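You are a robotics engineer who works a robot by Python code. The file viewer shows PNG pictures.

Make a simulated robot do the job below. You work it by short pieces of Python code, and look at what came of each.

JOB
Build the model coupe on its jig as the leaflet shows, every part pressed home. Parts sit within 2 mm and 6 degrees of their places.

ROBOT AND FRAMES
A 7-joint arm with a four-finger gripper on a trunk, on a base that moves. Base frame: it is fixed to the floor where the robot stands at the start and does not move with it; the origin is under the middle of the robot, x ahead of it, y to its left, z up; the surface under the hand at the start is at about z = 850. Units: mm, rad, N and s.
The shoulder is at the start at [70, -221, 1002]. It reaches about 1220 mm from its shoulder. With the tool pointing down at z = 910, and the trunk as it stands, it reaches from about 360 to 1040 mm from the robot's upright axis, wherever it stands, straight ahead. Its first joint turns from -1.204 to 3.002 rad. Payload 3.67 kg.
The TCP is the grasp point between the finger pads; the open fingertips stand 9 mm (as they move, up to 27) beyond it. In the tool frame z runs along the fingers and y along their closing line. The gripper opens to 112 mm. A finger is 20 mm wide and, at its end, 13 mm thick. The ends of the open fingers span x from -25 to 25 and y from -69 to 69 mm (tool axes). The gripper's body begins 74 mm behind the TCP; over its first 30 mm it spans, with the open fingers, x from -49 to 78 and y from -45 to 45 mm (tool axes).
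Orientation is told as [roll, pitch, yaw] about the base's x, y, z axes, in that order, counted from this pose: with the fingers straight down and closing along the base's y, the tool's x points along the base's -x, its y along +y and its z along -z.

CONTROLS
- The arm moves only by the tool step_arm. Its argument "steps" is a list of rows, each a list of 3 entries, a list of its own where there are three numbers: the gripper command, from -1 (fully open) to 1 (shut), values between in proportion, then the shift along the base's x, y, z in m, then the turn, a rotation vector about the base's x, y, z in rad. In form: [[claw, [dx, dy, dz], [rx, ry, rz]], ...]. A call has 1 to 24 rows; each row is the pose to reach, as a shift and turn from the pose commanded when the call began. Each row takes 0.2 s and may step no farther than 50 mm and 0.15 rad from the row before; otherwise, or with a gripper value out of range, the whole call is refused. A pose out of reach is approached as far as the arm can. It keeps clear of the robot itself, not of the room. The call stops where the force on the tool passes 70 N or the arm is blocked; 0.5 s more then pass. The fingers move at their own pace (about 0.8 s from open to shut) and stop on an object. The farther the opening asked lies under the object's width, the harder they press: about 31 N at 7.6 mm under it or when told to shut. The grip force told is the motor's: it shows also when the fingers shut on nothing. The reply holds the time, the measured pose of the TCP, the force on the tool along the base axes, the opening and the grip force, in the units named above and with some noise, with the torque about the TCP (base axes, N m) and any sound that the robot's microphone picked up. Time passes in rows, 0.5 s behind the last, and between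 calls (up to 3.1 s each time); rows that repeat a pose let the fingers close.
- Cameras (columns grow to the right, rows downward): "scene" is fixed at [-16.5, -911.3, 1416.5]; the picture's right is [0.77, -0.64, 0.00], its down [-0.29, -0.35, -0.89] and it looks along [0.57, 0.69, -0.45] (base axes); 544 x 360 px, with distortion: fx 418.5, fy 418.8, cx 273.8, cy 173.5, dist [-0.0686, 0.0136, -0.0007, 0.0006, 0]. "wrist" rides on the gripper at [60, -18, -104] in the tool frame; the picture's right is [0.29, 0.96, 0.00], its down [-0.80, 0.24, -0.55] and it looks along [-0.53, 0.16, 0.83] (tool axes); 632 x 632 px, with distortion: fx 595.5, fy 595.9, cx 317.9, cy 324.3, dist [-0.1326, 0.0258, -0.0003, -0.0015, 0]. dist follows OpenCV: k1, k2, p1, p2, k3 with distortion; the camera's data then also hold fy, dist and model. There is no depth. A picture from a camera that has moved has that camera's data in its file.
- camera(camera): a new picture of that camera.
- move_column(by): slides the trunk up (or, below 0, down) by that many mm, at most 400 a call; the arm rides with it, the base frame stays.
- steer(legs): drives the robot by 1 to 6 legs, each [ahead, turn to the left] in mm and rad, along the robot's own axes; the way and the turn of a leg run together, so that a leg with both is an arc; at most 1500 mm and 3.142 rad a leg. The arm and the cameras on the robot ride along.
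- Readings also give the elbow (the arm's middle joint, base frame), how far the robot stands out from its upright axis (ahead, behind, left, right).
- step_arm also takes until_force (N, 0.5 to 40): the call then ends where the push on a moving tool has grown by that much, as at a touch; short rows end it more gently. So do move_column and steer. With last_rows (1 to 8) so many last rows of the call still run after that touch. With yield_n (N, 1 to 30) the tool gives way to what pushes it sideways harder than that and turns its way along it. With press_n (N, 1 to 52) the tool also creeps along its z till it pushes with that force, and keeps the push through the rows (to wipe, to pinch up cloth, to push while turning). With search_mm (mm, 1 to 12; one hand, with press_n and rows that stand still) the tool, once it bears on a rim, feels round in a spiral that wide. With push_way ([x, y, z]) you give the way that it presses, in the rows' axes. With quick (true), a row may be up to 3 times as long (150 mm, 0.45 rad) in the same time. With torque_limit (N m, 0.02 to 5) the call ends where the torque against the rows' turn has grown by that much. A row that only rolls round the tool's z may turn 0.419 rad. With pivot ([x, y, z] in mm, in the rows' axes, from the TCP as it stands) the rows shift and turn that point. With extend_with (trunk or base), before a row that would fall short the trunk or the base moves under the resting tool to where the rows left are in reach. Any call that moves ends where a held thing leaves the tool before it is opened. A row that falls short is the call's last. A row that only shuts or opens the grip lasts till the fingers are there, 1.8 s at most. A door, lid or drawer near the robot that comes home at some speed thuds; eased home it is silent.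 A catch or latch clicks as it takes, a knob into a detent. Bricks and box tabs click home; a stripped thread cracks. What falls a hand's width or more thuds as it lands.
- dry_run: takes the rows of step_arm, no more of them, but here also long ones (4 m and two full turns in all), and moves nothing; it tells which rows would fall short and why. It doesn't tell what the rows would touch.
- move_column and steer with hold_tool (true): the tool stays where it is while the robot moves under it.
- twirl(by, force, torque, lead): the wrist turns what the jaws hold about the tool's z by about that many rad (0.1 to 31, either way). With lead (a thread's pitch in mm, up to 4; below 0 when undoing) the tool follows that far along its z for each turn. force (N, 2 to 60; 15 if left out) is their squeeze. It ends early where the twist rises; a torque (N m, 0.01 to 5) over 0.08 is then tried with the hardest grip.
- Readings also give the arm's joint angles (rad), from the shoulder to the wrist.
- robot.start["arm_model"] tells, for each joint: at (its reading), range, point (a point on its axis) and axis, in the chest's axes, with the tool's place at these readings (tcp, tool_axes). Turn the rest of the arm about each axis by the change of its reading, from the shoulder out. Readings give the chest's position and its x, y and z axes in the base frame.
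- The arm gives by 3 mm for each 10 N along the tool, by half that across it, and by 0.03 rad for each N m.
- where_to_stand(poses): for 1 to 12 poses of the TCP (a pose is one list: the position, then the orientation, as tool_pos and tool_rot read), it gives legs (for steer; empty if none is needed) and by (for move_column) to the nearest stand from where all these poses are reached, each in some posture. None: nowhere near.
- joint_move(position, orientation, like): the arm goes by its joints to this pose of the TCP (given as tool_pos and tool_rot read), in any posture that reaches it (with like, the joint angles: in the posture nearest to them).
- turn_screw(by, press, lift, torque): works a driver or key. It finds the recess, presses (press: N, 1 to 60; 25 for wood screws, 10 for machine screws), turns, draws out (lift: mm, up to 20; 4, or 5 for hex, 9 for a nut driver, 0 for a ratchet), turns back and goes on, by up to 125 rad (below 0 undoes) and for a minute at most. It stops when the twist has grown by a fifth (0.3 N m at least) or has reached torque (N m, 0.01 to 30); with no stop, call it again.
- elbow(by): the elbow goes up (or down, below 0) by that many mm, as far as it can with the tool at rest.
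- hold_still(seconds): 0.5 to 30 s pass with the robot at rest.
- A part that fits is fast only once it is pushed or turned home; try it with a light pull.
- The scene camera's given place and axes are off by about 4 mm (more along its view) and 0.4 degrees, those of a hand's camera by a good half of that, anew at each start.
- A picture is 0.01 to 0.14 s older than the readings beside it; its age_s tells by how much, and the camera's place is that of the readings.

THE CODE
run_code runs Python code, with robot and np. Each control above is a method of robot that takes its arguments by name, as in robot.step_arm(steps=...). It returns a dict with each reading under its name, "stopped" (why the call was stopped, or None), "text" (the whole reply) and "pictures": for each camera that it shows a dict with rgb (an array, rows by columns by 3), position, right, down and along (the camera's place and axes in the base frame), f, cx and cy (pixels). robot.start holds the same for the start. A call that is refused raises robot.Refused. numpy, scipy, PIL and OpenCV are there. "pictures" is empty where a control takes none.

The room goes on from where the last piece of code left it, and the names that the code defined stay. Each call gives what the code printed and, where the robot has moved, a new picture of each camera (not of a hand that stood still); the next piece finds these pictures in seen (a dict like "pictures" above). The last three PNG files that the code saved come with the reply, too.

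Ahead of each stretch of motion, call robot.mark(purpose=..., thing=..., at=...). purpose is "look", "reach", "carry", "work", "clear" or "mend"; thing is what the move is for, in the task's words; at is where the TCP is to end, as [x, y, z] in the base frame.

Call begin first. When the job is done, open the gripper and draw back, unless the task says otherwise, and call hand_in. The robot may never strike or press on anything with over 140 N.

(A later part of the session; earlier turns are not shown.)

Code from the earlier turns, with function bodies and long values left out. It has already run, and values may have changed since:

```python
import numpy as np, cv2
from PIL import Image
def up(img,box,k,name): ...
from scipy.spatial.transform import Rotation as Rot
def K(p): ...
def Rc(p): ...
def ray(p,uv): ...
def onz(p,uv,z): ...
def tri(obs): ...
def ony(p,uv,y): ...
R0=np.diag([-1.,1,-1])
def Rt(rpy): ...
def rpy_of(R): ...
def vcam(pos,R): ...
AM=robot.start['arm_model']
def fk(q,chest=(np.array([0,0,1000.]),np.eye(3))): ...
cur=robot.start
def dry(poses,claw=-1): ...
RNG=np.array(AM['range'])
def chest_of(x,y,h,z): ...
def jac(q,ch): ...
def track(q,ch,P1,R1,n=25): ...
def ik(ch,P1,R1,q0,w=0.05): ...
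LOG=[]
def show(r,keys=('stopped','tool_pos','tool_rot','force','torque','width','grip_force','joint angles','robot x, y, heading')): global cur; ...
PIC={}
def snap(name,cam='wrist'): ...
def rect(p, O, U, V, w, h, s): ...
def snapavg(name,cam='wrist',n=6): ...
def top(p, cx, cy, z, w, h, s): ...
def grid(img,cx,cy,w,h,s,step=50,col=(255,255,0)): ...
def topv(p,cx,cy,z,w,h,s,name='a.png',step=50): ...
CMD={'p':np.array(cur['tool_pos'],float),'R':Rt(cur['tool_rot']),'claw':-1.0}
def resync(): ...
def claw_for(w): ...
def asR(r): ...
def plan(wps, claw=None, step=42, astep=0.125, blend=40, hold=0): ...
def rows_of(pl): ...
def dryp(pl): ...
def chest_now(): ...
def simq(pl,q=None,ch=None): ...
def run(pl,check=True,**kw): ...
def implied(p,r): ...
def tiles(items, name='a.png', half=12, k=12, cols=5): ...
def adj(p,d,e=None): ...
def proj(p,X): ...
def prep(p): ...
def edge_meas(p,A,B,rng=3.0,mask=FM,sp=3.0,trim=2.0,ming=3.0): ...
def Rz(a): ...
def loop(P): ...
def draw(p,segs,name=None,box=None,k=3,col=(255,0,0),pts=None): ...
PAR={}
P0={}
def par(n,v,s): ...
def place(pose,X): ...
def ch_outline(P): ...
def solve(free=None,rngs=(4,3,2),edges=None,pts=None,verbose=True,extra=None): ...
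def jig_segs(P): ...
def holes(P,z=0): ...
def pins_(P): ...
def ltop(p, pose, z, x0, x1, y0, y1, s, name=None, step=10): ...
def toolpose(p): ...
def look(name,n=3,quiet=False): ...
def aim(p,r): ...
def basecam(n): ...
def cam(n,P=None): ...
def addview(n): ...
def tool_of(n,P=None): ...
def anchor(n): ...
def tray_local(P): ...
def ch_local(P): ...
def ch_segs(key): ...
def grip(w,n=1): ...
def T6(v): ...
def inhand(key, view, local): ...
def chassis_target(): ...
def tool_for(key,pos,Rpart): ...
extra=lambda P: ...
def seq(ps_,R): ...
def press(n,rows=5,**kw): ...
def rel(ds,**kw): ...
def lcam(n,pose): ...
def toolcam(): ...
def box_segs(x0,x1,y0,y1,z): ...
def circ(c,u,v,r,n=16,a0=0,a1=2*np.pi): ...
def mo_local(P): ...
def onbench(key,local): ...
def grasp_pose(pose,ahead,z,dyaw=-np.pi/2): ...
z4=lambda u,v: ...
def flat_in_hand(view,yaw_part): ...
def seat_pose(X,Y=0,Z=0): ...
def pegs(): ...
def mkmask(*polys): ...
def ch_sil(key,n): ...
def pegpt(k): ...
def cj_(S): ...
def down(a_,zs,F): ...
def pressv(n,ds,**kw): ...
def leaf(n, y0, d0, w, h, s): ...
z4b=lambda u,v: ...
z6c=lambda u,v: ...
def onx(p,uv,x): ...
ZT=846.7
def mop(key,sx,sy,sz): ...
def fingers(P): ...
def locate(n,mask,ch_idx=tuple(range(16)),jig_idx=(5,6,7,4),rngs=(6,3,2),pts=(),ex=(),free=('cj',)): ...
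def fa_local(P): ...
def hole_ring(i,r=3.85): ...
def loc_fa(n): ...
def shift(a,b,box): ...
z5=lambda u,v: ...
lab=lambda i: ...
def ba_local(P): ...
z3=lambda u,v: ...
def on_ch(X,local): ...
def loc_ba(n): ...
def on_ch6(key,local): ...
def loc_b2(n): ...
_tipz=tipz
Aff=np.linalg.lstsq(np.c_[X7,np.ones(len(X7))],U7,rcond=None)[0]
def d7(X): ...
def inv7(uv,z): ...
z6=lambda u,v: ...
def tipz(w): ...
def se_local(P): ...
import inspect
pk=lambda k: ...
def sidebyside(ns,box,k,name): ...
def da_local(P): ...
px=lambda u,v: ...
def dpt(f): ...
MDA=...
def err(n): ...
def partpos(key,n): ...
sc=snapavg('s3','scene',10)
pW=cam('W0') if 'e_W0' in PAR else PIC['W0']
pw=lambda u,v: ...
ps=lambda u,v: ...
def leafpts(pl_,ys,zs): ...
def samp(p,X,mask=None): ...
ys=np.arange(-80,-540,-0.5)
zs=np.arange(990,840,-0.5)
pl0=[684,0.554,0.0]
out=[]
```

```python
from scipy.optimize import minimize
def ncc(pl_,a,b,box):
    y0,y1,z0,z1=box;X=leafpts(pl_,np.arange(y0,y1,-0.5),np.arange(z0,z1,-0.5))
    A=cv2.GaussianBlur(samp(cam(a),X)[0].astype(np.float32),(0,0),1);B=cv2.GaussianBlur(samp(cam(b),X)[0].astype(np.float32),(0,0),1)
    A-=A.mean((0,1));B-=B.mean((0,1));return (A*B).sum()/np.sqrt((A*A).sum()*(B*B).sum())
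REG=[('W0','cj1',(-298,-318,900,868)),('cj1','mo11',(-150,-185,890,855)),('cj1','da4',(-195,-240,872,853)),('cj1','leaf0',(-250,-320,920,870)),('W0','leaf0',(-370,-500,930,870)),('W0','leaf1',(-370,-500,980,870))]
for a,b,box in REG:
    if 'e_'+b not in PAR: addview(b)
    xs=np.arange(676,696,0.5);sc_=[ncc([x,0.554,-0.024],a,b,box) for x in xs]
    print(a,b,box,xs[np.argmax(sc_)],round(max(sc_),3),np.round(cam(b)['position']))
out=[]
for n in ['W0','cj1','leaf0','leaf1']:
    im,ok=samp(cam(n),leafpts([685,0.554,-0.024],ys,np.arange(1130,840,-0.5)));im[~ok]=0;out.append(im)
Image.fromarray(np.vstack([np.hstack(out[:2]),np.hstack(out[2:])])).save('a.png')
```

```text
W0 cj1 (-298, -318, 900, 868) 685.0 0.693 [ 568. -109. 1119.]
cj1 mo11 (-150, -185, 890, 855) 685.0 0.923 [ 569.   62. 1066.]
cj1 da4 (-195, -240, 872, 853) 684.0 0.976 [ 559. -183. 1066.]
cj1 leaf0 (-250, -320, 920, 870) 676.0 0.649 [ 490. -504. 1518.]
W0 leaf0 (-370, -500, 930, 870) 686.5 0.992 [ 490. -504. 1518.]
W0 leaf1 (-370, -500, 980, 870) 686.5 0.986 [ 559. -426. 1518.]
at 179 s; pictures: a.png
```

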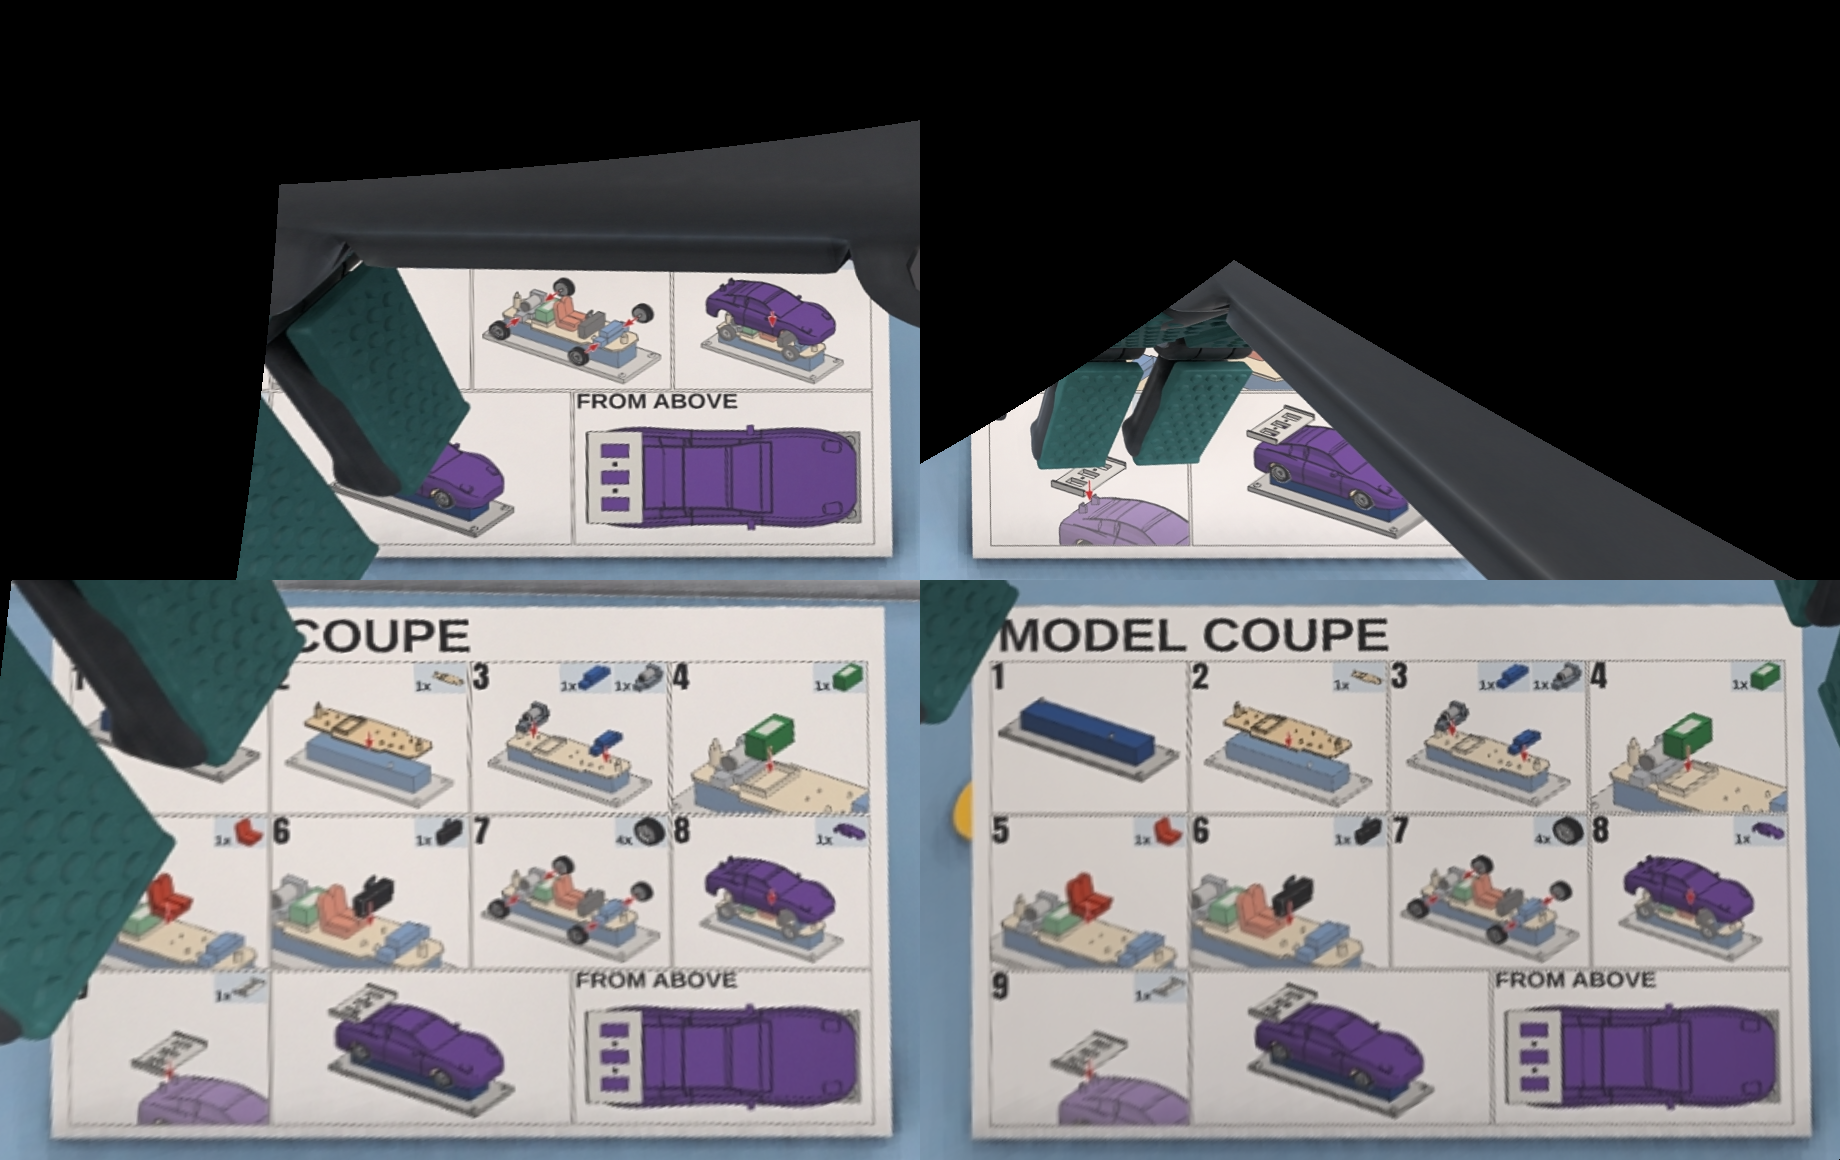

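```python
Ry=lambda b:Rot.from_euler('y',b).as_matrix()
TH=np.radians(85)
Rpick=Ry(-TH)@R0;Rfar=Ry(np.pi/2-TH)@R0;Rnear=Rz(np.pi)@Rfar
WH=np.array([19.5,0,22.5])
tcp_for=lambda c,R:np.array(c,float)-R@WH
ch=chest_now();q0=np.array(cur['joint angles'])
def chain(q,ch,poses,n=25):
    for nm,P_,R_ in poses:
        Q=track(q,ch,P_,R_,n);q=Q[-1];P,R,pts=fk(q,ch)
        marg=np.minimum(Q-RNG[:,0],RNG[:,1]-Q).min(0)
        print(nm,np.round(q,2).tolist(),'minmarg',np.round(marg.min(),2),marg.argmin(),'err',np.round(np.linalg.norm(P-P_),1),'elbow',np.round(pts[3]),'wrist',np.round(pts[5]))
    return q
poses=[('up',[581,-252,1000],Rt(cur['tool_rot'])),('pre',tcp_for([500,-468,930],Ry(-1.1)@R0),Ry(-1.1)@R0),('pick0',tcp_for([520,-468,869],Rpick),Rpick),('lift',tcp_for([520,-468,950],Rpick),Rpick),('farF',tcp_for([633,-300,960],Rfar),Rfar),('farF',tcp_for([622,-300,898],Rfar),Rfar),('pick3',tcp_for([520,-618,869],Rpick),Rpick)]
q=chain(q0,ch,poses)
resync()
pl=[(0,np.array(P_,float),R_) for nm,P_,R_ in poses]
print(robot.dry_run(steps=rows_of(pl))['text'])
```

```text
up [2.91, 0.73, -1.25, 2.01, 0.04, -0.37, 0.72] minmarg 0.06 0 err 0.0 elbow [ 443.  -97. 1655.] wrist [ 582. -252. 1221.]
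pre [4.27, 0.7, -2.23, 1.75, -2.02, 0.59, 0.47] minmarg -1.36 0 err 0.0 elbow [  50. -312. 1444.] wrist [ 291. -468. 1058.]
pick0 [4.7, 0.68, -2.45, 1.57, -2.06, 0.86, 0.32] minmarg -1.73 0 err 0.0 elbow [  10. -320. 1280.] wrist [ 279. -468.  910.]
lift [4.55, 0.63, -2.3, 1.68, -2.03, 0.82, 0.35] minmarg -1.72 0 err 0.0 elbow [  -8. -313. 1344.] wrist [ 279. -468.  991.]
farF [2.33, 0.68, -1.16, 1.75, -2.39, 0.71, 1.81] minmarg -1.54 0 err 0.0 elbow [ 600.   18. 1555.] wrist [ 674. -300. 1201.]
farF [2.29, 0.76, -1.08, 1.74, -2.37, 0.62, 1.79] minmarg 0.48 4 err 0.0 elbow [ 606.  -13. 1522.] wrist [ 663. -300. 1139.]
pick3 [4.55, 1.14, -2.94, 1.1, -1.55, 1.4, 0.54] minmarg -1.58 0 err 0.0 elbow [ 229. -343. 1302.] wrist [ 279. -618.  910.]
every row is in reach
at 179 s; pictures: scene, wrist
```

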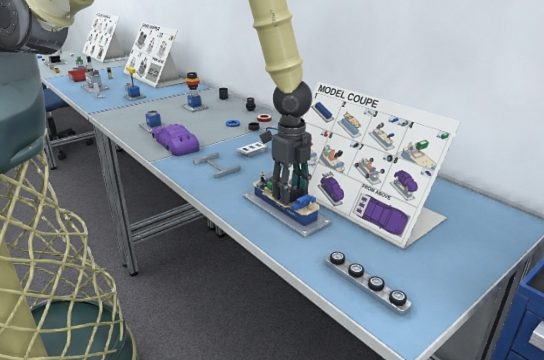

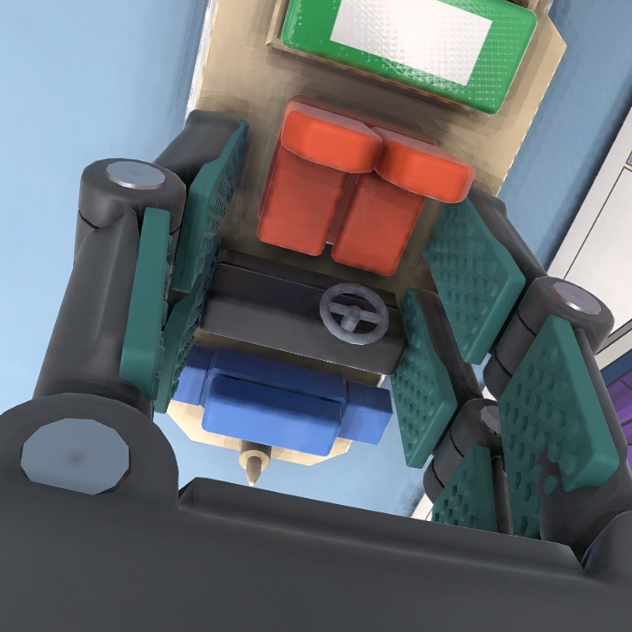

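```python
def bpath(q,ch,poses,step=25,astep=0.08,verbose=True):
    q=np.array(q,float);tot=np.zeros(7);mx=np.zeros(7)
    for nm,P1,R1 in poses:
        Pa,Ra,_=fk(q,ch);rv=Rot.from_matrix(R1@Ra.T).as_rotvec();n=int(max(np.linalg.norm(P1-Pa)/step,np.linalg.norm(rv)/astep,1))+1;Q=[q];emax=0
        for k in range(1,n+1):
            Pt=Pa+(np.array(P1)-Pa)*k/n;Rr=Rot.from_rotvec(rv*k/n).as_matrix()@Ra
            for it in range(4):
                J,P,R=jac(q,ch);e=np.r_[(Pt-P)/1000,Rot.from_matrix(Rr@R.T).as_rotvec()]
                m=np.minimum(q-RNG[:,0],RNG[:,1]-q);W=np.diag(np.clip(m/0.3,0.02,1)**2*np.array([1,1,1,1,2,2,2]))
                Jp=W@J.T@np.linalg.inv(J@W@J.T+1e-6*np.eye(6));dq=Jp@e
                if it==0:
                    g=np.clip(0.35-(q-RNG[:,0]),0,None)-np.clip(0.35-(RNG[:,1]-q),0,None);dq+=(np.eye(7)-np.linalg.pinv(J)@J)@(0.3*g)
                q=np.clip(q+dq,RNG[:,0],RNG[:,1])
            emax=max(emax,np.linalg.norm(fk(q,ch)[0]-Pt));Q.append(q.copy())
        Q=np.array(Q);d=np.abs(np.diff(Q,axis=0));tot+=d.sum(0);mx=np.maximum(mx,d.max(0));P,R,pts=fk(q,ch)
        if verbose: print(' ',nm,np.round(q,2).tolist(),'marg',np.round(np.minimum(Q-RNG[:,0],RNG[:,1]-Q).min(),2),'maxstep',np.round(d.max(),2),'err',round(emax,1),'elbow',np.round(pts[3]))
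    return q,tot
Rz90=lambda a:Rz(a)@Rfar
def cyc(y,near,yh):
    out=[('pre',tcp_for([500,y,930],Ry(-1.1)@R0),Ry(-1.1)@R0),('pick',tcp_for([520,y,869],Rpick),Rpick),('lift',tcp_for([520,y,930],Rpick),Rpick)]
    if near: out+=[('mid',np.array([510,(y+yh)/2,980.]),Rz(-np.pi/2)@Ry(-0.3)@R0),('near',tcp_for([530,yh,940],Rnear),Rnear),('near',tcp_for([539,yh,898],Rnear),Rnear),('mid',np.array([510,(y+yh)/2,980.]),Rz(-np.pi/2)@Ry(-0.3)@R0)]
    else: out+=[('far',tcp_for([633,yh,960],Rfar),Rfar),('far',tcp_for([622,yh,898],Rfar),Rfar),('up',tcp_for([622,yh,980],Rfar),Rfar)]
    return out
P_all=[('up',np.array([581,-252,1000.]),Rt(cur['tool_rot']))]+cyc(-468,False,-166)+cyc(-618,True,-166)
for st in [(-1,330,0.533,1302),(-1,330,-0.3,1302),(0,0,0,1302)]:
    ch=chest_of(*st);print(st)
    q=q0.copy()
    if st[2]!=0.533:
        for f_ in np.linspace(0,1,12):
            q=ik(chest_of(*(np.array([-1,330,0.533,1302])*(1-f_)+np.array(st)*f_)),np.array([581,-252,1000.]),Rt(cur['tool_rot']),q)[0]
    q,tot=bpath(q,ch,P_all);print(' total',np.round(tot,1))
```

```text
(-1, 330, 0.533, 1302)
  up [2.87, 0.72, -1.25, 2.01, 0.15, -0.38, 0.63] marg 0.1 maxstep 0.05 err 0.0 elbow [ 454.  -85. 1655.]
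  pre [2.62, 1.23, -1.71, 1.75, 2.01, -1.61, -2.68] marg 0.01 maxstep 0.57 err 0.0 elbow [ 483. -224. 1426.]
  pick [2.69, 1.47, -1.65, 1.57, 2.17, -1.88, -2.77] marg 0.13 maxstep 0.06 err 0.0 elbow [ 440. -271. 1318.]
  lift [2.65, 1.37, -1.67, 1.65, 2.17, -1.92, -2.73] marg 0.09 maxstep 0.03 err 0.0 elbow [ 458. -256. 1363.]
  far [2.19, 0.43, -1.08, 1.97, 1.04, -0.72, -1.43] marg 0.09 maxstep 0.17 err 0.0 elbow [ 627.  157. 1555.]
  far [2.15, 0.52, -0.99, 1.96, 1.11, -0.62, -1.49] marg 0.54 maxstep 0.03 err 0.0 elbow [ 641.  124. 1523.]
  up [2.22, 0.41, -1.11, 2.0, 1.02, -0.74, -1.44] marg 0.51 maxstep 0.03 err 0.0 elbow [ 619.  163. 1570.]
  pre [2.64, 1.42, -1.87, 1.31, 2.06, -1.62, -2.39] marg 0.31 maxstep 0.11 err 0.0 elbow [ 446. -266. 1347.]
  pick [2.67, 1.64, -1.8, 1.1, 2.33, -1.81, -2.43] marg 0.19 maxstep 0.06 err 0.0 elbow [ 399. -290. 1241.]
  lift [2.63, 1.55, -1.8, 1.2, 2.33, -1.86, -2.4] marg 0.15 maxstep 0.04 err 0.0 elbow [ 420. -283. 1286.]
  mid [2.91, 0.81, -1.45, 1.97, 2.84, 0.11, -2.21] marg 0.0 maxstep 0.66 err 0.1 elbow [ 446. -128. 1625.]
  near [2.97, 0.75, -1.3, 2.29, 2.86, 0.04, -0.57] marg 0.0 maxstep 0.12 err 22.8 elbow [ 426. -117. 1651.]
  near [2.96, 0.84, -1.25, 2.25, 2.78, -0.02, -0.47] marg 0.0 maxstep 0.06 err 0.0 elbow [ 439. -143. 1617.]
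  mid [2.95, 0.81, -1.45, 1.97, 2.58, 0.12, -1.97] marg 0.0 maxstep 0.11 err 0.0 elbow [ 434. -137. 1627.]
 total [ 2.2  4.4  3.   3.8  6.9  7.6 11.3]
(-1, 330, -0.3, 1302)
  up [2.33, 0.29, -0.07, 1.79, -0.29, -0.53, 1.26] marg 0.64 maxstep 0.0 err 0.0 elbow [ 325. -159. 1618.]
  pre [2.12, 0.54, -0.53, 1.79, -1.14, 1.16, 0.35] marg 0.51 maxstep 0.08 err 0.0 elbow [ 287. -288. 1504.]
  pick [1.85, 0.7, -0.29, 1.62, -1.05, 1.5, 0.19] marg 0.51 maxstep 0.07 err 0.0 elbow [ 266. -345. 1375.]
  lift [2.0, 0.69, -0.38, 1.71, -1.08, 1.47, 0.21] marg 0.51 maxstep 0.05 err 0.0 elbow [ 256. -337. 1433.]
  far [2.14, -0.28, -0.4, 1.66, -2.45, 0.77, 2.26] marg 0.12 maxstep 0.31 err 0.0 elbow [ 460.   92. 1547.]
  far [2.07, -0.24, -0.37, 1.65, -2.44, 0.67, 2.25] marg 0.12 maxstep 0.03 err 0.0 elbow [ 475.   69. 1515.]
  up [2.2, -0.24, -0.35, 1.69, -2.54, 0.74, 2.31] marg 0.16 maxstep 0.03 err 0.0 elbow [ 444.   77. 1575.]
  pre [2.27, 1.28, 0.07, 1.41, -2.27, 0.48, 0.84] marg 0.16 maxstep 0.11 err 0.0 elbow [ -13. -418. 1372.]
  pick [1.67, 1.19, 0.4, 1.22, -1.71, 1.01, 0.42] marg 0.59 maxstep 0.13 err 0.0 elbow [  58. -420. 1289.]
  lift [1.87, 1.29, 0.37, 1.31, -1.85, 0.87, 0.45] marg 1.0 maxstep 0.07 err 0.0 elbow [   6. -423. 1316.]
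  mid [2.27, 0.95, 0.35, 1.82, 1.52, 1.01, -1.15] marg 0.59 maxstep 0.36 err 0.0 elbow [ 126. -376. 1477.]
  near [2.22, 0.86, 0.45, 2.08, 1.61, 0.8, 0.69] marg 0.43 maxstep 0.1 err 0.0 elbow [ 172. -358. 1488.]
  near [2.14, 0.82, 0.45, 2.04, 1.57, 0.74, 0.72] marg 0.43 maxstep 0.04 err 0.0 elbow [ 202. -352. 1470.]
  mid [2.28, 0.95, 0.34, 1.82, 1.52, 1.0, -1.15] marg 0.47 maxstep 0.11 err 0.0 elbow [ 127. -375. 1479.]
 total [ 3.4  4.2  2.6  3.3  7.5  7.3 10.5]
(0, 0, 0, 1302)
  up [2.45, 0.11, -0.0, 2.2, -0.33, -0.26, 1.81] marg 0.31 maxstep 0.0 err 0.0 elbow [ 428. -278. 1677.]
  pre [1.81, 0.08, -0.68, 2.44, -0.49, 1.85, 0.37] marg 0.0 maxstep 0.1 err 13.9 elbow [ 578. -284. 1398.]
  pick [1.75, 0.65, -0.27, 2.23, -0.75, 1.97, -0.22] marg 0.03 maxstep 0.15 err 0.0 elbow [ 478. -543. 1341.]
  lift [1.93, 0.67, -0.36, 2.33, -0.8, 1.91, -0.25] marg 0.04 maxstep 0.06 err 0.0 elbow [ 455. -555. 1410.]
  far [2.34, -0.07, 0.06, 1.97, 0.04, -0.45, 0.06] marg 0.03 maxstep 0.13 err 0.0 elbow [ 468. -181. 1636.]
  far [2.23, -0.08, 0.05, 1.96, 0.04, -0.36, 0.06] marg 0.32 maxstep 0.04 err 0.0 elbow [ 501. -179. 1593.]
  up [2.38, -0.07, 0.06, 2.01, 0.03, -0.46, 0.06] marg 0.32 maxstep 0.04 err 0.0 elbow [ 452. -183. 1654.]
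  pre [2.53, 0.89, -0.76, 2.21, -1.03, 1.09, -0.13] marg 0.13 maxstep 0.1 err 0.0 elbow [ 269. -641. 1538.]
  pick [2.38, 1.31, -0.52, 2.02, -1.24, 1.29, -0.32] marg 0.3 maxstep 0.1 err 0.0 elbow [ 174. -728. 1367.]
  lift [2.45, 1.13, -0.65, 2.11, -1.17, 1.4, -0.25] marg 0.4 maxstep 0.07 err 0.0 elbow [ 222. -700. 1442.]
  mid [2.38, 0.93, 0.29, 2.32, 1.39, 1.13, -0.38] marg 0.03 maxstep 0.12 err 0.0 elbow [ 315. -633. 1508.]
  near [2.11, 0.68, 0.63, 2.38, 1.34, 0.88, 1.62] marg 0.13 maxstep 0.11 err 0.0 elbow [ 443. -533. 1489.]
  near [2.03, 0.66, 0.61, 2.33, 1.25, 0.85, 1.65] marg 0.13 maxstep 0.04 err 0.0 elbow [ 465. -521. 1462.]
  mid [2.4, 0.89, 0.25, 2.32, 1.4, 1.09, -0.38] marg 0.18 maxstep 0.11 err 0.0 elbow [ 322. -621. 1523.]
 total [3.  4.4 4.5 2.9 6.4 7.5 7.3]
at 179 s; pictures: none, as the robot has not moved
```

```python
def chest_r(r): return (np.array(r['chest position']),np.array(r['chest axes']).T)
L=[r for r in LOG if 'joint angles' in r]
for i in range(1,len(L)):
    a,b=L[i-1],L[i];qa,qb=np.array(a['joint angles']),np.array(b['joint angles'])
    if np.abs(qa-qb).max()<0.25: continue
    cha,chb=chest_r(a),chest_r(b)
    if np.linalg.norm(cha[0]-chb[0])>20 or np.abs(cha[1]-chb[1]).max()>0.03: print(i,'base/trunk moved',np.round(qb,2).tolist());continue
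    Pb,Rb,_=fk(qb,chb);qp=track(qa,cha,Pb,Rb,30)[-1]
    print(i,round(b['time'],0),np.round(qb,2).tolist(),'pred diff',np.round(qp-qb,2).tolist(),np.round(b['tool_pos']).tolist())
```

```text
4 19.0 [2.48, 0.03, -1.01, 2.37, 0.98, -0.56, 0.42] pred diff [0.02, 0.01, 0.01, 0.0, -0.03, 0.01, 0.02] [591.0, 8.0, 1102.0]
5 21.0 [2.53, 0.2, -0.66, 2.43, 1.26, -0.39, 0.25] pred diff [0.0, 0.01, 0.0, -0.0, -0.01, 0.01, 0.01] [582.0, 140.0, 1017.0]
7 24.0 [2.29, 0.34, -0.61, 2.35, 1.9, -0.27, -0.5] pred diff [0.3, 0.41, 0.1, 0.0, -0.66, 0.53, 0.48] [582.0, 87.0, 909.0]
10 30.0 [2.35, 0.69, -1.11, 2.02, 1.19, -0.49, -0.22] pred diff [-0.11, -0.04, -0.0, -0.0, 0.11, -0.1, -0.06] [580.0, -230.0, 920.0]
20 46.0 [2.41, 0.48, -1.16, 2.11, 1.04, -0.67, -0.13] pred diff [-0.0, -0.0, -0.0, 0.0, 0.01, -0.01, -0.0] [593.0, -157.0, 1008.0]
21 49.0 [2.17, 0.26, -0.57, 1.7, 0.62, -0.58, -0.78] pred diff [0.01, 0.01, 0.01, -0.0, -0.03, 0.0, 0.02] [873.0, 128.0, 951.0]
22 52.0 [1.92, 0.05, -0.74, 1.57, 1.06, -0.79, 0.57] pred diff [-0.01, -0.0, -0.0, -0.0, 0.01, -0.0, -0.0] [913.0, 171.0, 908.0]
26 58.0 [2.34, 0.55, -1.05, 2.15, 1.28, -0.48, -0.22] pred diff [-0.02, -0.01, -0.0, 0.0, 0.02, -0.02, -0.01] [581.0, -151.0, 947.0]
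34 70.0 [2.37, 0.32, -0.82, 2.32, 1.45, -0.26, -0.2] pred diff [0.01, 0.01, 0.0, 0.0, -0.01, 0.02, 0.01] [593.0, -10.0, 967.0]
35 74.0 [2.21, -0.32, -0.0, 1.71, 0.41, -0.52, 2.43] pred diff [-0.1, -0.39, -0.43, 0.0, 0.74, -0.3, -0.49] [681.0, 651.0, 945.0]
38 84.0 [2.86, 0.87, -1.29, 1.86, 0.18, -0.38, 0.54] pred diff [0.3, 0.05, -0.08, -0.01, -0.64, -0.04, 0.54] [583.0, -320.0, 939.0]
46 99.0 [2.37, 0.39, -0.37, 1.99, 0.0, -0.3, 0.0] pred diff [0.01, -0.02, 0.01, 0.02, -0.02, 0.01, 0.04] [762.0, 177.0, 950.0]
49 106.0 [2.74, 0.71, -1.14, 2.1, 0.45, -0.25, 0.42] pred diff [-0.0, 0.0, -0.0, -0.0, 0.01, -0.0, -0.01] [579.0, -196.0, 962.0]
64 136.0 [1.93, -0.24, -0.04, 0.97, 0.15, -0.96, 2.22] pred diff [-0.06, -0.2, -0.46, -0.01, 0.56, -0.1, -0.25] [850.0, 783.0, 977.0]
70 149.0 [2.87, 0.78, -1.21, 2.03, 0.02, -0.29, 0.76] pred diff [0.15, 0.04, -0.03, -0.01, -0.43, -0.03, 0.38] [578.0, -238.0, 956.0]
76 164.0 [2.11, -0.3, 0.08, 1.52, 0.13, -0.58, 2.36] pred diff [-0.01, -0.23, -0.26, -0.01, 0.54, -0.1, -0.37] [694.0, 726.0, 923.0]
80 175.0 [2.88, 0.78, -1.23, 2.03, 0.04, -0.29, 0.74] pred diff [0.23, 0.06, -0.05, -0.01, -0.64, -0.06, 0.56] [580.0, -246.0, 961.0]
at 179 s; pictures: none, as the robot has not moved
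```

```python
def bpath(q,ch,poses,step=35,astep=0.12,verbose=True):
    q=np.array(q,float);tot=np.zeros(7);worst=dict(marg=9,step=0,err=0,s6=9);chs=ch
    for nm,P1,R1 in poses:
        Pa,Ra,_=fk(q,ch);rv=Rot.from_matrix(R1@Ra.T).as_rotvec();n=int(max(np.linalg.norm(P1-Pa)/step,np.linalg.norm(rv)/astep,1))+1;Q=[q];emax=0
        for k in range(1,n+1):
            Pt=Pa+(np.array(P1)-Pa)*k/n;Rr=Rot.from_rotvec(rv*k/n).as_matrix()@Ra
            for it in range(3):
                J,P,R=jac(q,ch);e=np.r_[(Pt-P)/1000,Rot.from_matrix(Rr@R.T).as_rotvec()]
                Jp=J.T@np.linalg.inv(J@J.T+1e-6*np.eye(6));dq=Jp@e
                g=np.clip(0.15-(q-RNG[:,0]),0,None)-np.clip(0.15-(RNG[:,1]-q),0,None)
                dq+=(np.eye(7)-Jp@J)@(2*g)
                q=np.clip(q+dq,RNG[:,0],RNG[:,1])
            emax=max(emax,np.linalg.norm(fk(q,ch)[0]-Pt));Q.append(q.copy())
        Q=np.array(Q);d=np.abs(np.diff(Q,axis=0));tot+=d.sum(0);P,R,pts=fk(q,ch);M=np.minimum(Q-RNG[:,0],RNG[:,1]-Q)
        worst=dict(marg=min(worst['marg'],M.min()),step=max(worst['step'],d.max()),err=max(worst['err'],emax),s6=min(worst['s6'],np.abs(Q[:,5]).min()))
        if verbose: print(' ',nm,np.round(q,2).tolist(),'marg',np.round(M.min(),2),M.min(0).argmin(),'maxstep',np.round(d.max(),2),'err',round(emax,1),'elbow',np.round(pts[3]))
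    return q,tot,worst
def cyc(y,near,yh,sg):
    out=[('pre',tcp_for([495,y,915],Ry(-1.25)@R0),Ry(-1.25)@R0),('pick',tcp_for([520,y,869],Rpick),Rpick),('lift',tcp_for([520,y,930],Rpick),Rpick)]
    mid=('mid',np.array([510,(y+yh)/2,990.]),Ry(-0.75)@Rz(sg*np.pi/2)@R0)
    if near: out+=[mid,('near',tcp_for([530,yh,940],Rnear),Rnear),('near',tcp_for([539,yh,898],Rnear),Rnear),('up',tcp_for([530,yh,970],Rnear),Rnear)]+([mid] if y>-600 else [])
    else: out+=[('far',tcp_for([633,yh,960],Rfar),Rfar),('far',tcp_for([622,yh,898],Rfar),Rfar),('up',tcp_for([622,yh,980],Rfar),Rfar)]
    return out
def wheels(sg): return cyc(-468,False,-166,sg)+cyc(-518,False,-300,sg)+cyc(-568,True,-166,sg)+cyc(-618,True,-300,sg)
def goto_stand(st,Pw,Rw):
    q=q0.copy();s0=np.array([-1,330,0.533,1302]);q=track(q,chest_of(*s0),Pw,Rw,6)[-1]
    return q   # the arm rides along unchanged
Pup=np.array([581,-252,1010.]);Rup=Rt(cur['tool_rot'])
import time as _t;t0=_t.time()
for st in [(-1,330,h,z) for h in (0.2,-0.1,-0.4,-0.7) for z in (1302,1150)]:
    for sg in (1,-1):
        q=goto_stand(st,Pup,Rup)
        for f_ in np.linspace(0,1,14)[1:]:
            q=track(q,chest_of(*(np.array([-1,330,0.533,1302])*(1-f_)+np.array(st)*f_)),Pup,Rup,2)[-1]
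        q,tot,w=bpath(q,chest_of(*st),wheels(sg),verbose=False)
        print(st,sg,{k:round(float(v),2) for k,v in w.items()},round(tot.sum(),1),np.round(q,2).tolist())
print(_t.time()-t0)
```

```text
(-1, 330, 0.2, 1302) 1 {'marg': 0.13, 'step': 0.5, 'err': 0.52, 's6': 0.04} 61.5 [2.28, 0.37, -1.01, 2.06, -1.88, 0.63, -1.9]
(-1, 330, 0.2, 1302) -1 {'marg': 0.06, 'step': 0.5, 'err': 0.52, 's6': 0.0} 63.8 [2.88, 0.75, -0.89, 2.06, -0.52, -0.3, 2.75]
(-1, 330, 0.2, 1150) 1 {'marg': 0.0, 'step': 0.37, 'err': 79.33, 's6': 0.01} 54.3 [2.16, 0.11, -1.34, 2.07, -1.91, 1.09, -1.84]
(-1, 330, 0.2, 1150) -1 {'marg': 0.0, 'step': 0.37, 'err': 79.33, 's6': 0.01} 60.3 [1.62, 0.07, -1.67, 2.07, -1.58, 1.67, 3.0]
(-1, 330, -0.1, 1302) 1 {'marg': 0.25, 'step': 0.48, 'err': 0.06, 's6': 0.02} 61.1 [2.34, 0.24, -0.61, 1.99, -2.26, 0.44, -1.5]
(-1, 330, -0.1, 1302) -1 {'marg': 0.0, 'step': 0.48, 'err': 298.8, 's6': 0.0} 69.0 [1.26, 1.57, 1.7, 1.99, -1.68, -1.32, 3.0]
(-1, 330, -0.1, 1150) 1 {'marg': 0.0, 'step': 0.3, 'err': 18.38, 's6': 0.01} 56.0 [2.51, 0.06, -0.76, 2.0, -2.41, 0.7, -1.36]
(-1, 330, -0.1, 1150) -1 {'marg': 0.0, 'step': 0.48, 'err': 273.77, 's6': 0.0} 66.0 [1.63, -0.31, -1.63, 2.0, -1.57, 1.64, 3.0]
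(-1, 330, -0.4, 1302) 1 {'marg': 0.13, 'step': 0.37, 'err': 0.05, 's6': 0.0} 65.4 [2.31, 0.1, -0.25, 1.86, -2.71, 0.41, -1.03]
(-1, 330, -0.4, 1302) -1 {'marg': 0.13, 'step': 0.62, 'err': 0.31, 's6': 0.0} 83.3 [2.35, 0.37, -0.04, 1.86, 2.71, 0.41, -0.31]
(-1, 330, -0.4, 1150) 1 {'marg': 0.14, 'step': 0.96, 'err': 0.71, 's6': 0.03} 71.5 [2.28, 1.02, 0.77, 1.87, -1.3, -1.23, -2.86]
(-1, 330, -0.4, 1150) -1 {'marg': 0.0, 'step': 6.0, 'err': 805.84, 's6': 0.0} 105.1 [1.85, -0.4, -1.34, 1.93, -1.65, 1.42, 3.0]
(-1, 330, -0.7, 1302) 1 {'marg': 0.13, 'step': 0.74, 'err': 11.73, 's6': 0.01} 67.8 [1.67, 0.7, 1.25, 1.69, -1.55, -1.23, -2.86]
(-1, 330, -0.7, 1302) -1 {'marg': 0.09, 'step': 0.74, 'err': 11.73, 's6': 0.0} 79.2 [2.24, -0.26, -0.15, 1.69, 0.63, -0.57, 2.03]
(-1, 330, -0.7, 1150) 1 {'marg': 0.11, 'step': 0.38, 'err': 0.0, 's6': 0.02} 60.4 [1.84, 0.71, 1.31, 1.7, -1.4, -1.38, -2.89]
(-1, 330, -0.7, 1150) -1 {'marg': 0.07, 'step': 0.38, 'err': 0.25, 's6': 0.01} 79.2 [2.46, -0.25, -0.14, 1.7, 0.5, -0.76, 2.14]
113.62770414352417
at 179 s; pictures: none, as the robot has not moved
```

```python
AX=np.array(AM['axis'],float);AX/=np.linalg.norm(AX,axis=1)[:,None];PT=np.array(AM['point'],float);AT=np.array(AM['at']);TCP0=np.array(AM['tcp'],float);TA=np.array(AM['tool_axes'],float).T
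KK=np.array([[[0,-a[2],a[1]],[a[2],0,-a[0]],[-a[1],a[0],0]] for a in AX]);KK2=KK@KK
def fkj(q,ch):
    d=q-AT;Rs=np.eye(3)+np.sin(d)[:,None,None]*KK+(1-np.cos(d))[:,None,None]*KK2
    R=ch[1];t=ch[0];A=np.empty((7,3));Pp=np.empty((7,3))
    for i in range(7):
        A[i]=R@AX[i];Pp[i]=R@PT[i]+t;R=R@Rs[i];t=Pp[i]-R@PT[i]
    P=R@TCP0+t;D=(P-Pp)/1000
    J=np.vstack([A[:,1]*D[:,2]-A[:,2]*D[:,1],A[:,2]*D[:,0]-A[:,0]*D[:,2],A[:,0]*D[:,1]-A[:,1]*D[:,0],A.T])
    return P,R@TA,Pp,J
def simrows(q,ch,pl):
    q=np.array(q,float);Q=[q];E=[]
    for c_,Pt,Rr in pl:
        for it in range(8):
            P,R,Pp,J=fkj(q,ch);M=Rr@R.T;e=np.r_[(Pt-P)/1000,0.5*np.array([M[2,1]-M[1,2],M[0,2]-M[2,0],M[1,0]-M[0,1]])]*(1/(5-it) if it<4 else 1)
            Jp=J.T@np.linalg.inv(J@J.T+1e-6*np.eye(6));dq=Jp@e
            g=np.clip(0.15-(q-RNG[:,0]),0,None)-np.clip(0.15-(RNG[:,1]-q),0,None)
            if g.any(): dq+=(np.eye(7)-Jp@J)@g
            q=np.clip(q+dq,RNG[:,0],RNG[:,1])
        E.append(np.linalg.norm(fkj(q,ch)[0]-Pt));Q.append(q)
    return np.array(Q),np.array(E)
def vplan(start,wps,**kw):
    sv=dict(CMD);CMD['p'],CMD['R']=np.array(start[0],float),start[1]
    try: return plan(wps,**kw)
    finally: CMD.update(sv)
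def simlegs(q,ch,legs,verbose=True):
    tot=0;w=dict(marg=9,step=0,err=0,s6=9)
    for nm,wps in legs:
        P,R,_,_=fkj(np.array(q,float),ch);pl=vplan((P,R),wps,blend=60);Q,E=simrows(q,ch,pl);q=Q[-1];d=np.abs(np.diff(Q,axis=0));M=np.minimum(Q-RNG[:,0],RNG[:,1]-Q);tot+=d.sum()
        w=dict(marg=min(w['marg'],M.min()),step=max(w['step'],d.max()),err=max(w['err'],E.max()),s6=min(w['s6'],np.abs(Q[:,5]).min()))
        if verbose: print(f'{nm:6s}',len(pl),np.round(q,2).tolist(),'marg',np.round(M.min(),2),M.min(0).argmin(),'step',np.round(d.max(),2),'s6',np.round(np.abs(Q[:,5]).min(),2),'err',round(E.max(),1),'elbow',np.round(fkj(q,ch)[2][3]))
    return q,tot,w
Rx=lambda a:Rot.from_euler('x',a).as_matrix()
def W_(c,R): return (tcp_for(c,R),R)
def wheel_legs(order,lean=0.3):
    legs=[];prev=None
    for y,near,yh in order:
        pre=[W_([500,y,905],Ry(-1.35)@R0),W_([520,y,869],Rpick)]
        midN=lambda ya,yb:(np.array([500,(ya+yb)/2,985.]),Rx(lean)@Ry(-0.75)@Rz(np.pi/2)@R0)
        midF=lambda ya,yb:(np.array([540,(ya+yb)/2,990.]),Rx(lean)@Ry(-0.65)@R0)
        if prev is None: legs.append(('pick',pre))
        elif prev[0]: legs.append(('pick',[W_([530,prev[1],950],Rnear),midN(y,prev[1])]+pre))
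        else: legs.append(('pick',[W_([630,prev[1],970],Rfar),midF(y,prev[1])]+pre))
        lift=W_([520,y,910],Rpick)
        if near: legs.append(('near',[lift,midN(y,yh),W_([527,yh,940],Rnear),W_([527,yh,898],Rnear)]))
        else: legs.append(('far',[lift,midF(y,yh),W_([633,yh,970],Rfar),W_([633,yh,898],Rfar)]))
        prev=(near,yh)
    return legs
order=[(-468,False,-166),(-518,False,-300),(-568,True,-300),(-618,True,-166)]
qup=simrows(q0,chest_now(),vplan((np.array(cur['tool_pos']),Rup),[(Pup,Rup)]))[0][-1]
t0=_t.time()
for h in (0.2,0.05,-0.1,-0.25):
  for lean in (0,0.3):
    q,tot,w=simlegs(qup,chest_of(-1,330,h,1302),wheel_legs(order,lean),verbose=(h==-0.1));print(h,lean,round(tot,1),{k:round(float(v),2) for k,v in w.items()})
print(_t.time()-t0)
```

```text
0.2 0 58.2 {'marg': 0.0, 'step': 0.44, 'err': 77.92, 's6': 0.01}
0.2 0.3 54.7 {'marg': 0.0, 'step': 0.44, 'err': 77.92, 's6': 0.01}
0.05 0 56.5 {'marg': 0.0, 'step': 0.46, 'err': 69.28, 's6': 0.01}
0.05 0.3 53.2 {'marg': 0.0, 'step': 0.39, 'err': 69.28, 's6': 0.01}
pick   22 [2.47, 1.4, -0.43, 1.66, -1.53, 1.03, 0.04] marg 0.0 0 step 0.34 s6 0.01 err 59.1 elbow [  66. -417. 1338.]
far    17 [2.19, 0.59, 0.14, 1.74, -0.85, -0.67, 0.25] marg 0.41 0 step 0.24 s6 0.07 err 0.0 elbow [ 392. -217. 1526.]
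pick   16 [2.65, 1.48, -0.53, 1.54, -1.67, 0.95, 0.16] marg 0.3 0 step 0.21 s6 0.08 err 0.0 elbow [  36. -418. 1313.]
far    17 [1.93, -0.01, -0.73, 1.56, -2.2, 0.84, 1.94] marg 0.3 0 step 0.29 s6 0.33 err 0.0 elbow [ 539.   35. 1458.]
pick   16 [2.77, 1.54, -0.58, 1.4, -1.82, 0.91, 0.31] marg 0.2 0 step 0.24 s6 0.36 err 0.0 elbow [  21. -417. 1287.]
near   31 [2.29, 0.4, -0.48, 1.96, -2.41, 0.27, -1.41] marg 0.14 0 step 0.19 s6 0.27 err 0.0 elbow [ 398. -153. 1589.]
pick   31 [2.62, 1.63, -0.31, 1.25, -2.05, 0.85, 0.49] marg 0.23 0 step 0.17 s6 0.27 err 0.0 elbow [   3. -413. 1247.]
near   31 [2.31, 0.29, -0.33, 2.15, -2.0, 0.11, -1.66] marg 0.26 0 step 0.21 s6 0.11 err 0.0 elbow [ 418.  -93. 1610.]
-0.1 0 58.4 {'marg': 0.0, 'step': 0.34, 'err': 59.12, 's6': 0.01}
pick   22 [2.47, 1.4, -0.43, 1.66, -1.53, 1.03, 0.04] marg 0.0 0 step 0.34 s6 0.01 err 59.1 elbow [  66. -417. 1338.]
far    18 [2.0, -0.19, -0.62, 1.74, -2.14, 0.75, 2.0] marg 0.19 1 step 0.2 s6 0.55 err 0.0 elbow [ 532.  132. 1490.]
pick   17 [2.59, 1.47, -0.48, 1.54, -1.66, 0.96, 0.16] marg 0.19 1 step 0.2 s6 0.56 err 0.0 elbow [  41. -418. 1316.]
far    18 [1.93, -0.01, -0.73, 1.56, -2.2, 0.84, 1.94] marg 0.35 0 step 0.18 s6 0.7 err 0.0 elbow [ 539.   35. 1458.]
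pick   17 [2.6, 1.53, -0.43, 1.4, -1.81, 0.92, 0.31] marg 0.35 0 step 0.18 s6 0.72 err 0.0 elbow [  26. -418. 1291.]
near   30 [2.31, 0.44, -0.46, 1.96, -2.57, 0.24, -1.28] marg 0.29 4 step 0.09 s6 0.24 err 0.0 elbow [ 386. -168. 1591.]
pick   30 [2.52, 1.67, -0.16, 1.25, -2.12, 0.82, 0.52] marg 0.29 4 step 0.28 s6 0.24 err 0.0 elbow [  -8. -411. 1236.]
near   30 [2.32, 0.33, -0.31, 2.15, -2.26, 0.08, -1.42] marg 0.34 3 step 0.3 s6 0.08 err 0.0 elbow [ 408. -111. 1611.]
-0.1 0.3 56.6 {'marg': 0.0, 'step': 0.34, 'err': 59.12, 's6': 0.01}
-0.25 0 63.2 {'marg': 0.0, 'step': 0.34, 'err': 49.86, 's6': 0.01}
-0.25 0.3 67.2 {'marg': 0.0, 'step': 0.91, 'err': 133.05, 's6': 0.02}
5.935819387435913
at 179 s; pictures: none, as the robot has not moved
```

```python
def hold_turn(q,s0,s1,P,R,n=12):
    for f_ in np.linspace(0,1,n+1)[1:]:
        q=simrows(q,chest_of(*(np.array(s0)*(1-f_)+np.array(s1)*f_)),[(0,P,R)])[0][-1]
    return q
s0=(-1,330,0.533,1302)
def first_leg(y,lean): return [(np.array([540,(y-252)/2,1010.]),Rx(lean)@Ry(-0.65)@Rz(-np.pi/4)@R0),W_([500,y,905],Ry(-1.35)@R0),W_([520,y,869],Rpick)]
res=[]
for h in (0.1,-0.1,-0.3,-0.5):
  for z in (1302,1200,1100):
    s1=(-1,330,h,1302);qa=hold_turn(qup,s0,s1,Pup,Rup);qa=hold_turn(qa,s1,(-1,330,h,z),Pup,Rup,4)
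    for lean in (0.3,):
        legs=wheel_legs(order,lean);legs[0]=('pick',first_leg(-468,lean))
        q,tot,w=simlegs(qa,chest_of(-1,330,h,z),legs,verbose=False);print(h,z,lean,np.round(qa,2).tolist(),round(tot,1),{k:round(float(v),2) for k,v in w.items()},np.round(q,2).tolist())
```

```text
0.1 1302 0.3 [2.48, 0.41, -0.63, 1.96, 0.25, -0.44, 0.7] 56.2 {'marg': 0.0, 'step': 0.5, 'err': 127.39, 's6': 0.18} [0.0, 0.21, -2.48, 2.36, 2.86, -2.01, -3.0]
0.1 1200 0.3 [2.61, 0.3, -0.71, 1.97, 0.24, -0.6, 0.72] 53.0 {'marg': 0.0, 'step': 0.37, 'err': 156.14, 's6': 0.34} [0.15, 0.29, -2.43, 2.49, 2.86, -2.01, -3.0]
0.1 1100 0.3 [2.72, 0.2, -0.77, 1.94, 0.21, -0.78, 0.74] 48.1 {'marg': 0.0, 'step': 0.3, 'err': 134.9, 's6': 0.54} [2.97, 0.6, -0.56, 2.28, -0.86, -0.54, -2.97]
-0.1 1302 0.3 [2.38, 0.25, -0.42, 1.89, 0.27, -0.48, 0.76] 60.5 {'marg': 0.0, 'step': 0.73, 'err': 308.52, 's6': 0.08} [0.13, 0.12, -2.57, 2.29, 2.86, -2.01, -3.0]
-0.1 1200 0.3 [2.52, 0.17, -0.48, 1.9, 0.25, -0.64, 0.78] 54.2 {'marg': 0.0, 'step': 0.48, 'err': 121.43, 's6': 0.25} [2.63, 0.54, -0.23, 2.2, -0.97, -0.35, -2.81]
-0.1 1100 0.3 [2.64, 0.11, -0.53, 1.86, 0.22, -0.81, 0.79] 50.5 {'marg': 0.0, 'step': 0.31, 'err': 94.7, 's6': 0.49} [2.86, 0.62, -0.19, 2.21, -0.93, -0.61, -2.86]
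-0.3 1302 0.3 [2.31, 0.07, -0.26, 1.79, 0.27, -0.54, 0.8] 67.4 {'marg': 0.12, 'step': 0.73, 'err': 0.01, 's6': 0.01} [2.26, 0.12, -0.15, 2.07, -2.54, 0.14, -1.08]
-0.3 1200 0.3 [2.46, 0.03, -0.29, 1.8, 0.25, -0.69, 0.82] 85.9 {'marg': 0.0, 'step': 3.68, 'err': 881.73, 's6': 0.01} [2.28, 0.96, 0.54, 2.11, 1.66, 0.96, 0.64]
-0.3 1100 0.3 [2.58, -0.0, -0.33, 1.77, 0.23, -0.85, 0.84] 58.1 {'marg': 0.0, 'step': 0.92, 'err': 290.67, 's6': 0.06} [2.34, 1.05, 0.72, 2.12, -1.39, -1.19, -2.55]
-0.5 1302 0.3 [2.26, -0.1, -0.12, 1.68, 0.27, -0.61, 0.84] 75.1 {'marg': 0.0, 'step': 0.61, 'err': 56.3, 's6': 0.0} [1.93, 0.7, 0.75, 1.96, -1.58, -0.86, -2.47]
-0.5 1200 0.3 [2.41, -0.12, -0.13, 1.68, 0.26, -0.75, 0.85] 72.8 {'marg': 0.0, 'step': 0.73, 'err': 35.62, 's6': 0.01} [2.14, 0.69, 0.7, 2.01, -1.39, -0.9, -2.55]
-0.5 1100 0.3 [2.53, -0.13, -0.15, 1.65, 0.24, -0.91, 0.87] 69.4 {'marg': 0.11, 'step': 0.87, 'err': 0.0, 's6': 0.02} [2.09, 0.83, 1.0, 2.01, -1.37, -1.2, -2.58]
at 179 s; pictures: none, as the robot has not moved
```

```python
res=[]
t0=_t.time()
for h in (0.533,0.3,0.1,-0.1):
  for z in (1302,1200,1100):
    ch=chest_of(-1,330,h,z)
    for seed in ([2.6,1.4,-1.6,1.6,-1.0,1.8,0.3],[2.3,1.2,-0.8,1.6,-1.3,1.3,0.1]):
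        qa,e=ik(ch,*W_([520,-468,869],Rpick),seed)
        legs=wheel_legs(order,0.3)[1:]
        q,tot,w=simlegs(qa,ch,legs,verbose=False);print(h,z,np.round(qa,2).tolist(),round(e,2),round(tot,1),{k:round(float(v),2) for k,v in w.items()},np.round(q,2).tolist())
print(_t.time()-t0)
```

```text
0.533 1302 [2.62, 1.47, -1.58, 1.57, -0.97, 1.88, 0.38] 0.0 49.1 {'marg': 0.11, 'step': 0.15, 'err': 0.0, 's6': 0.84} [2.03, 0.53, -1.11, 2.27, -1.36, 0.84, -2.28]
0.533 1302 [2.06, 1.46, -1.09, 1.57, -0.89, 1.94, 0.42] 0.0 44.5 {'marg': 0.04, 'step': 0.13, 'err': 0.01, 's6': 1.12} [1.76, 0.41, -1.14, 2.27, -1.29, 1.12, -2.19]
0.533 1200 [2.57, 1.31, -1.65, 1.7, -0.94, 1.96, 0.46] 0.0 47.7 {'marg': 0.04, 'step': 0.14, 'err': 0.02, 's6': 0.94} [2.12, 0.39, -1.32, 2.32, -1.58, 0.94, -2.13]
0.533 1200 [2.41, 1.31, -1.53, 1.7, -0.9, 2.0, 0.49] 0.0 47.7 {'marg': 0.01, 'step': 0.15, 'err': 0.03, 's6': 0.94} [2.12, 0.39, -1.32, 2.32, -1.58, 0.94, -2.13]
0.533 1100 [2.63, 1.16, -1.79, 1.8, -0.96, 2.0, 0.55] 0.0 44.4 {'marg': 0.01, 'step': 0.2, 'err': 0.04, 's6': 1.14} [2.09, 0.26, -1.53, 2.32, -1.76, 1.14, -2.02]
0.533 1100 [2.63, 1.16, -1.79, 1.8, -0.96, 2.0, 0.55] 0.0 44.4 {'marg': 0.01, 'step': 0.2, 'err': 0.04, 's6': 1.14} [2.09, 0.26, -1.53, 2.32, -1.76, 1.14, -2.02]
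0.3 1302 [2.77, 1.35, -1.36, 1.63, -1.22, 1.59, 0.19] 0.0 47.7 {'marg': 0.15, 'step': 0.17, 'err': 0.0, 's6': 0.49} [2.21, 0.39, -0.87, 2.26, -1.41, 0.53, -2.25]
0.3 1302 [2.2, 1.29, -0.97, 1.63, -1.07, 1.74, 0.26] 0.0 42.0 {'marg': 0.23, 'step': 0.14, 'err': 0.0, 's6': 1.06} [1.56, -0.02, -1.19, 2.26, -1.23, 1.32, -2.0]
0.3 1200 [2.71, 1.16, -1.4, 1.77, -1.17, 1.67, 0.27] 0.0 43.1 {'marg': 0.18, 'step': 0.13, 'err': 0.0, 's6': 0.89} [2.1, 0.1, -1.13, 2.31, -1.59, 0.91, -2.01]
0.3 1200 [2.22, 1.09, -1.15, 1.77, -0.97, 1.88, 0.39] 0.0 40.2 {'marg': 0.13, 'step': 0.11, 'err': 0.0, 's6': 1.29} [1.52, -0.07, -1.46, 2.31, -1.37, 1.55, -1.95]
0.3 1100 [2.66, 0.98, -1.46, 1.87, -1.14, 1.74, 0.39] 0.0 39.5 {'marg': 0.2, 'step': 0.11, 'err': 0.0, 's6': 1.19} [2.0, -0.05, -1.4, 2.32, -1.72, 1.21, -1.91]
0.3 1100 [2.25, 0.94, -1.32, 1.87, -0.93, 1.96, 0.53] 0.0 38.9 {'marg': 0.04, 'step': 0.17, 'err': 0.01, 's6': 1.45} [1.73, -0.07, -1.57, 2.32, -1.61, 1.5, -1.94]
0.1 1302 [2.92, 1.36, -1.15, 1.66, -1.41, 1.28, 0.09] 0.0 46.5 {'marg': 0.05, 'step': 0.19, 'err': 0.0, 's6': 0.0} [2.46, 0.56, -0.51, 2.22, -1.97, -0.0, -1.81]
0.1 1302 [2.32, 1.24, -0.76, 1.66, -1.24, 1.48, 0.14] 0.0 43.6 {'marg': 0.28, 'step': 0.17, 'err': 0.0, 's6': 0.77} [1.99, -0.03, -0.84, 2.22, -1.4, 0.79, -2.04]
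0.1 1200 [2.84, 1.14, -1.15, 1.8, -1.33, 1.36, 0.16] 0.0 42.8 {'marg': 0.12, 'step': 0.16, 'err': 0.0, 's6': 0.46} [2.41, 0.14, -0.75, 2.27, -1.87, 0.46, -1.77]
0.1 1200 [2.36, 1.01, -0.95, 1.8, -1.13, 1.62, 0.25] 0.0 40.4 {'marg': 0.16, 'step': 0.14, 'err': 0.0, 's6': 1.06} [1.96, -0.21, -1.1, 2.27, -1.54, 1.07, -1.89]
0.1 1100 [2.79, 0.93, -1.19, 1.9, -1.27, 1.44, 0.27] 0.0 39.9 {'marg': 0.15, 'step': 0.15, 'err': 0.0, 's6': 0.76} [2.41, -0.1, -0.95, 2.27, -1.99, 0.76, -1.64]
0.1 1100 [2.43, 0.83, -1.11, 1.9, -1.09, 1.69, 0.37] 0.0 39.0 {'marg': 0.11, 'step': 0.14, 'err': 0.0, 's6': 0.89} [2.3, -0.18, -1.05, 2.27, -1.89, 0.9, -1.72]
-0.1 1302 [2.96, 1.49, -0.81, 1.66, -1.62, 0.92, 0.04] 0.0 47.7 {'marg': 0.01, 'step': 0.24, 'err': 0.0, 's6': 0.06} [2.33, 0.34, -0.3, 2.15, -2.46, 0.06, -1.23]
-0.1 1302 [2.34, 1.34, -0.37, 1.66, -1.47, 1.1, 0.04] 0.0 48.5 {'marg': 0.17, 'step': 0.37, 'err': 0.0, 's6': 0.1} [2.31, 0.3, -0.32, 2.15, -2.06, 0.1, -1.61]
-0.1 1200 [2.96, 1.26, -0.85, 1.79, -1.5, 0.98, 0.07] 0.0 43.2 {'marg': 0.01, 'step': 0.21, 'err': 0.0, 's6': 0.26} [2.5, 0.18, -0.42, 2.2, -2.47, 0.26, -1.18]
-0.1 1200 [2.44, 1.03, -0.65, 1.79, -1.28, 1.31, 0.14] 0.0 42.4 {'marg': 0.12, 'step': 0.2, 'err': 0.01, 's6': 0.26} [2.5, 0.18, -0.42, 2.2, -2.47, 0.26, -1.18]
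-0.1 1100 [2.93, 1.03, -0.88, 1.89, -1.41, 1.06, 0.17] 0.0 41.0 {'marg': 0.04, 'step': 0.23, 'err': 0.02, 's6': 0.51} [2.61, -0.02, -0.54, 2.21, -2.42, 0.51, -1.2]
-0.1 1100 [2.55, 0.83, -0.81, 1.89, -1.23, 1.37, 0.25] 0.0 40.4 {'marg': 0.09, 'step': 0.23, 'err': 0.04, 's6': 0.51} [2.61, -0.02, -0.54, 2.21, -2.42, 0.51, -1.2]
27.858761072158813
at 179 s; pictures: none, as the robot has not moved
```

```python
DZ=3.4
print([ (k,np.round(PAR[k],2).tolist()) for k in ('jig','jigs','cj','chs')])
dm=-DZ*np.array([0,-0.55,0.83]);PAR['mount'][:3]+=dm;P0['mount'][:3]+=dm
for k in ('jig','cj'): PAR[k][2]+=DZ;P0[k][2]+=DZ
ZT+=DZ
tipz=lambda w:_tipz(w)+0.4
LEAF=lambda y,z:685+0.57*(z-893.4)-0.024*(y+230)
locate('da6',MDA,ch_idx=(2,3,6,7,8,11,16,17),jig_idx=(5,7),free=(),rngs=(3,2))
S=np.array(jig_segs(PAR))
draw(sc,list(S),'a.png',(230,160,460,330),6)
```

```text
[('jig', [580.38, -232.86, 885.66, -1.57]), ('jigs', [94.33, 21.92, 119.79, 44.85, -32.06, 98.5]), ('cj', [580.35, -232.92, 890.09, -1.57]), ('chs', [100.25, 24.01, -94.39, 29.84, -47.39, -42.37, 37.81, 43.34, 48.24, 90.29, 19.85])]
edges [('da6', 191, 0.18), ('da6', 103, 0.4)]
anchor da6 [ 580.21 -251.9   922.6 ] [-0.002, -0.0075, -1.5669] off [-1.29  0.4  -1.3 ]
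  vs reading [-0.59 -0.2   0.4 ] vs cam [-0.41 -0.33  0.72]
at 179 s; pictures: a.png
```

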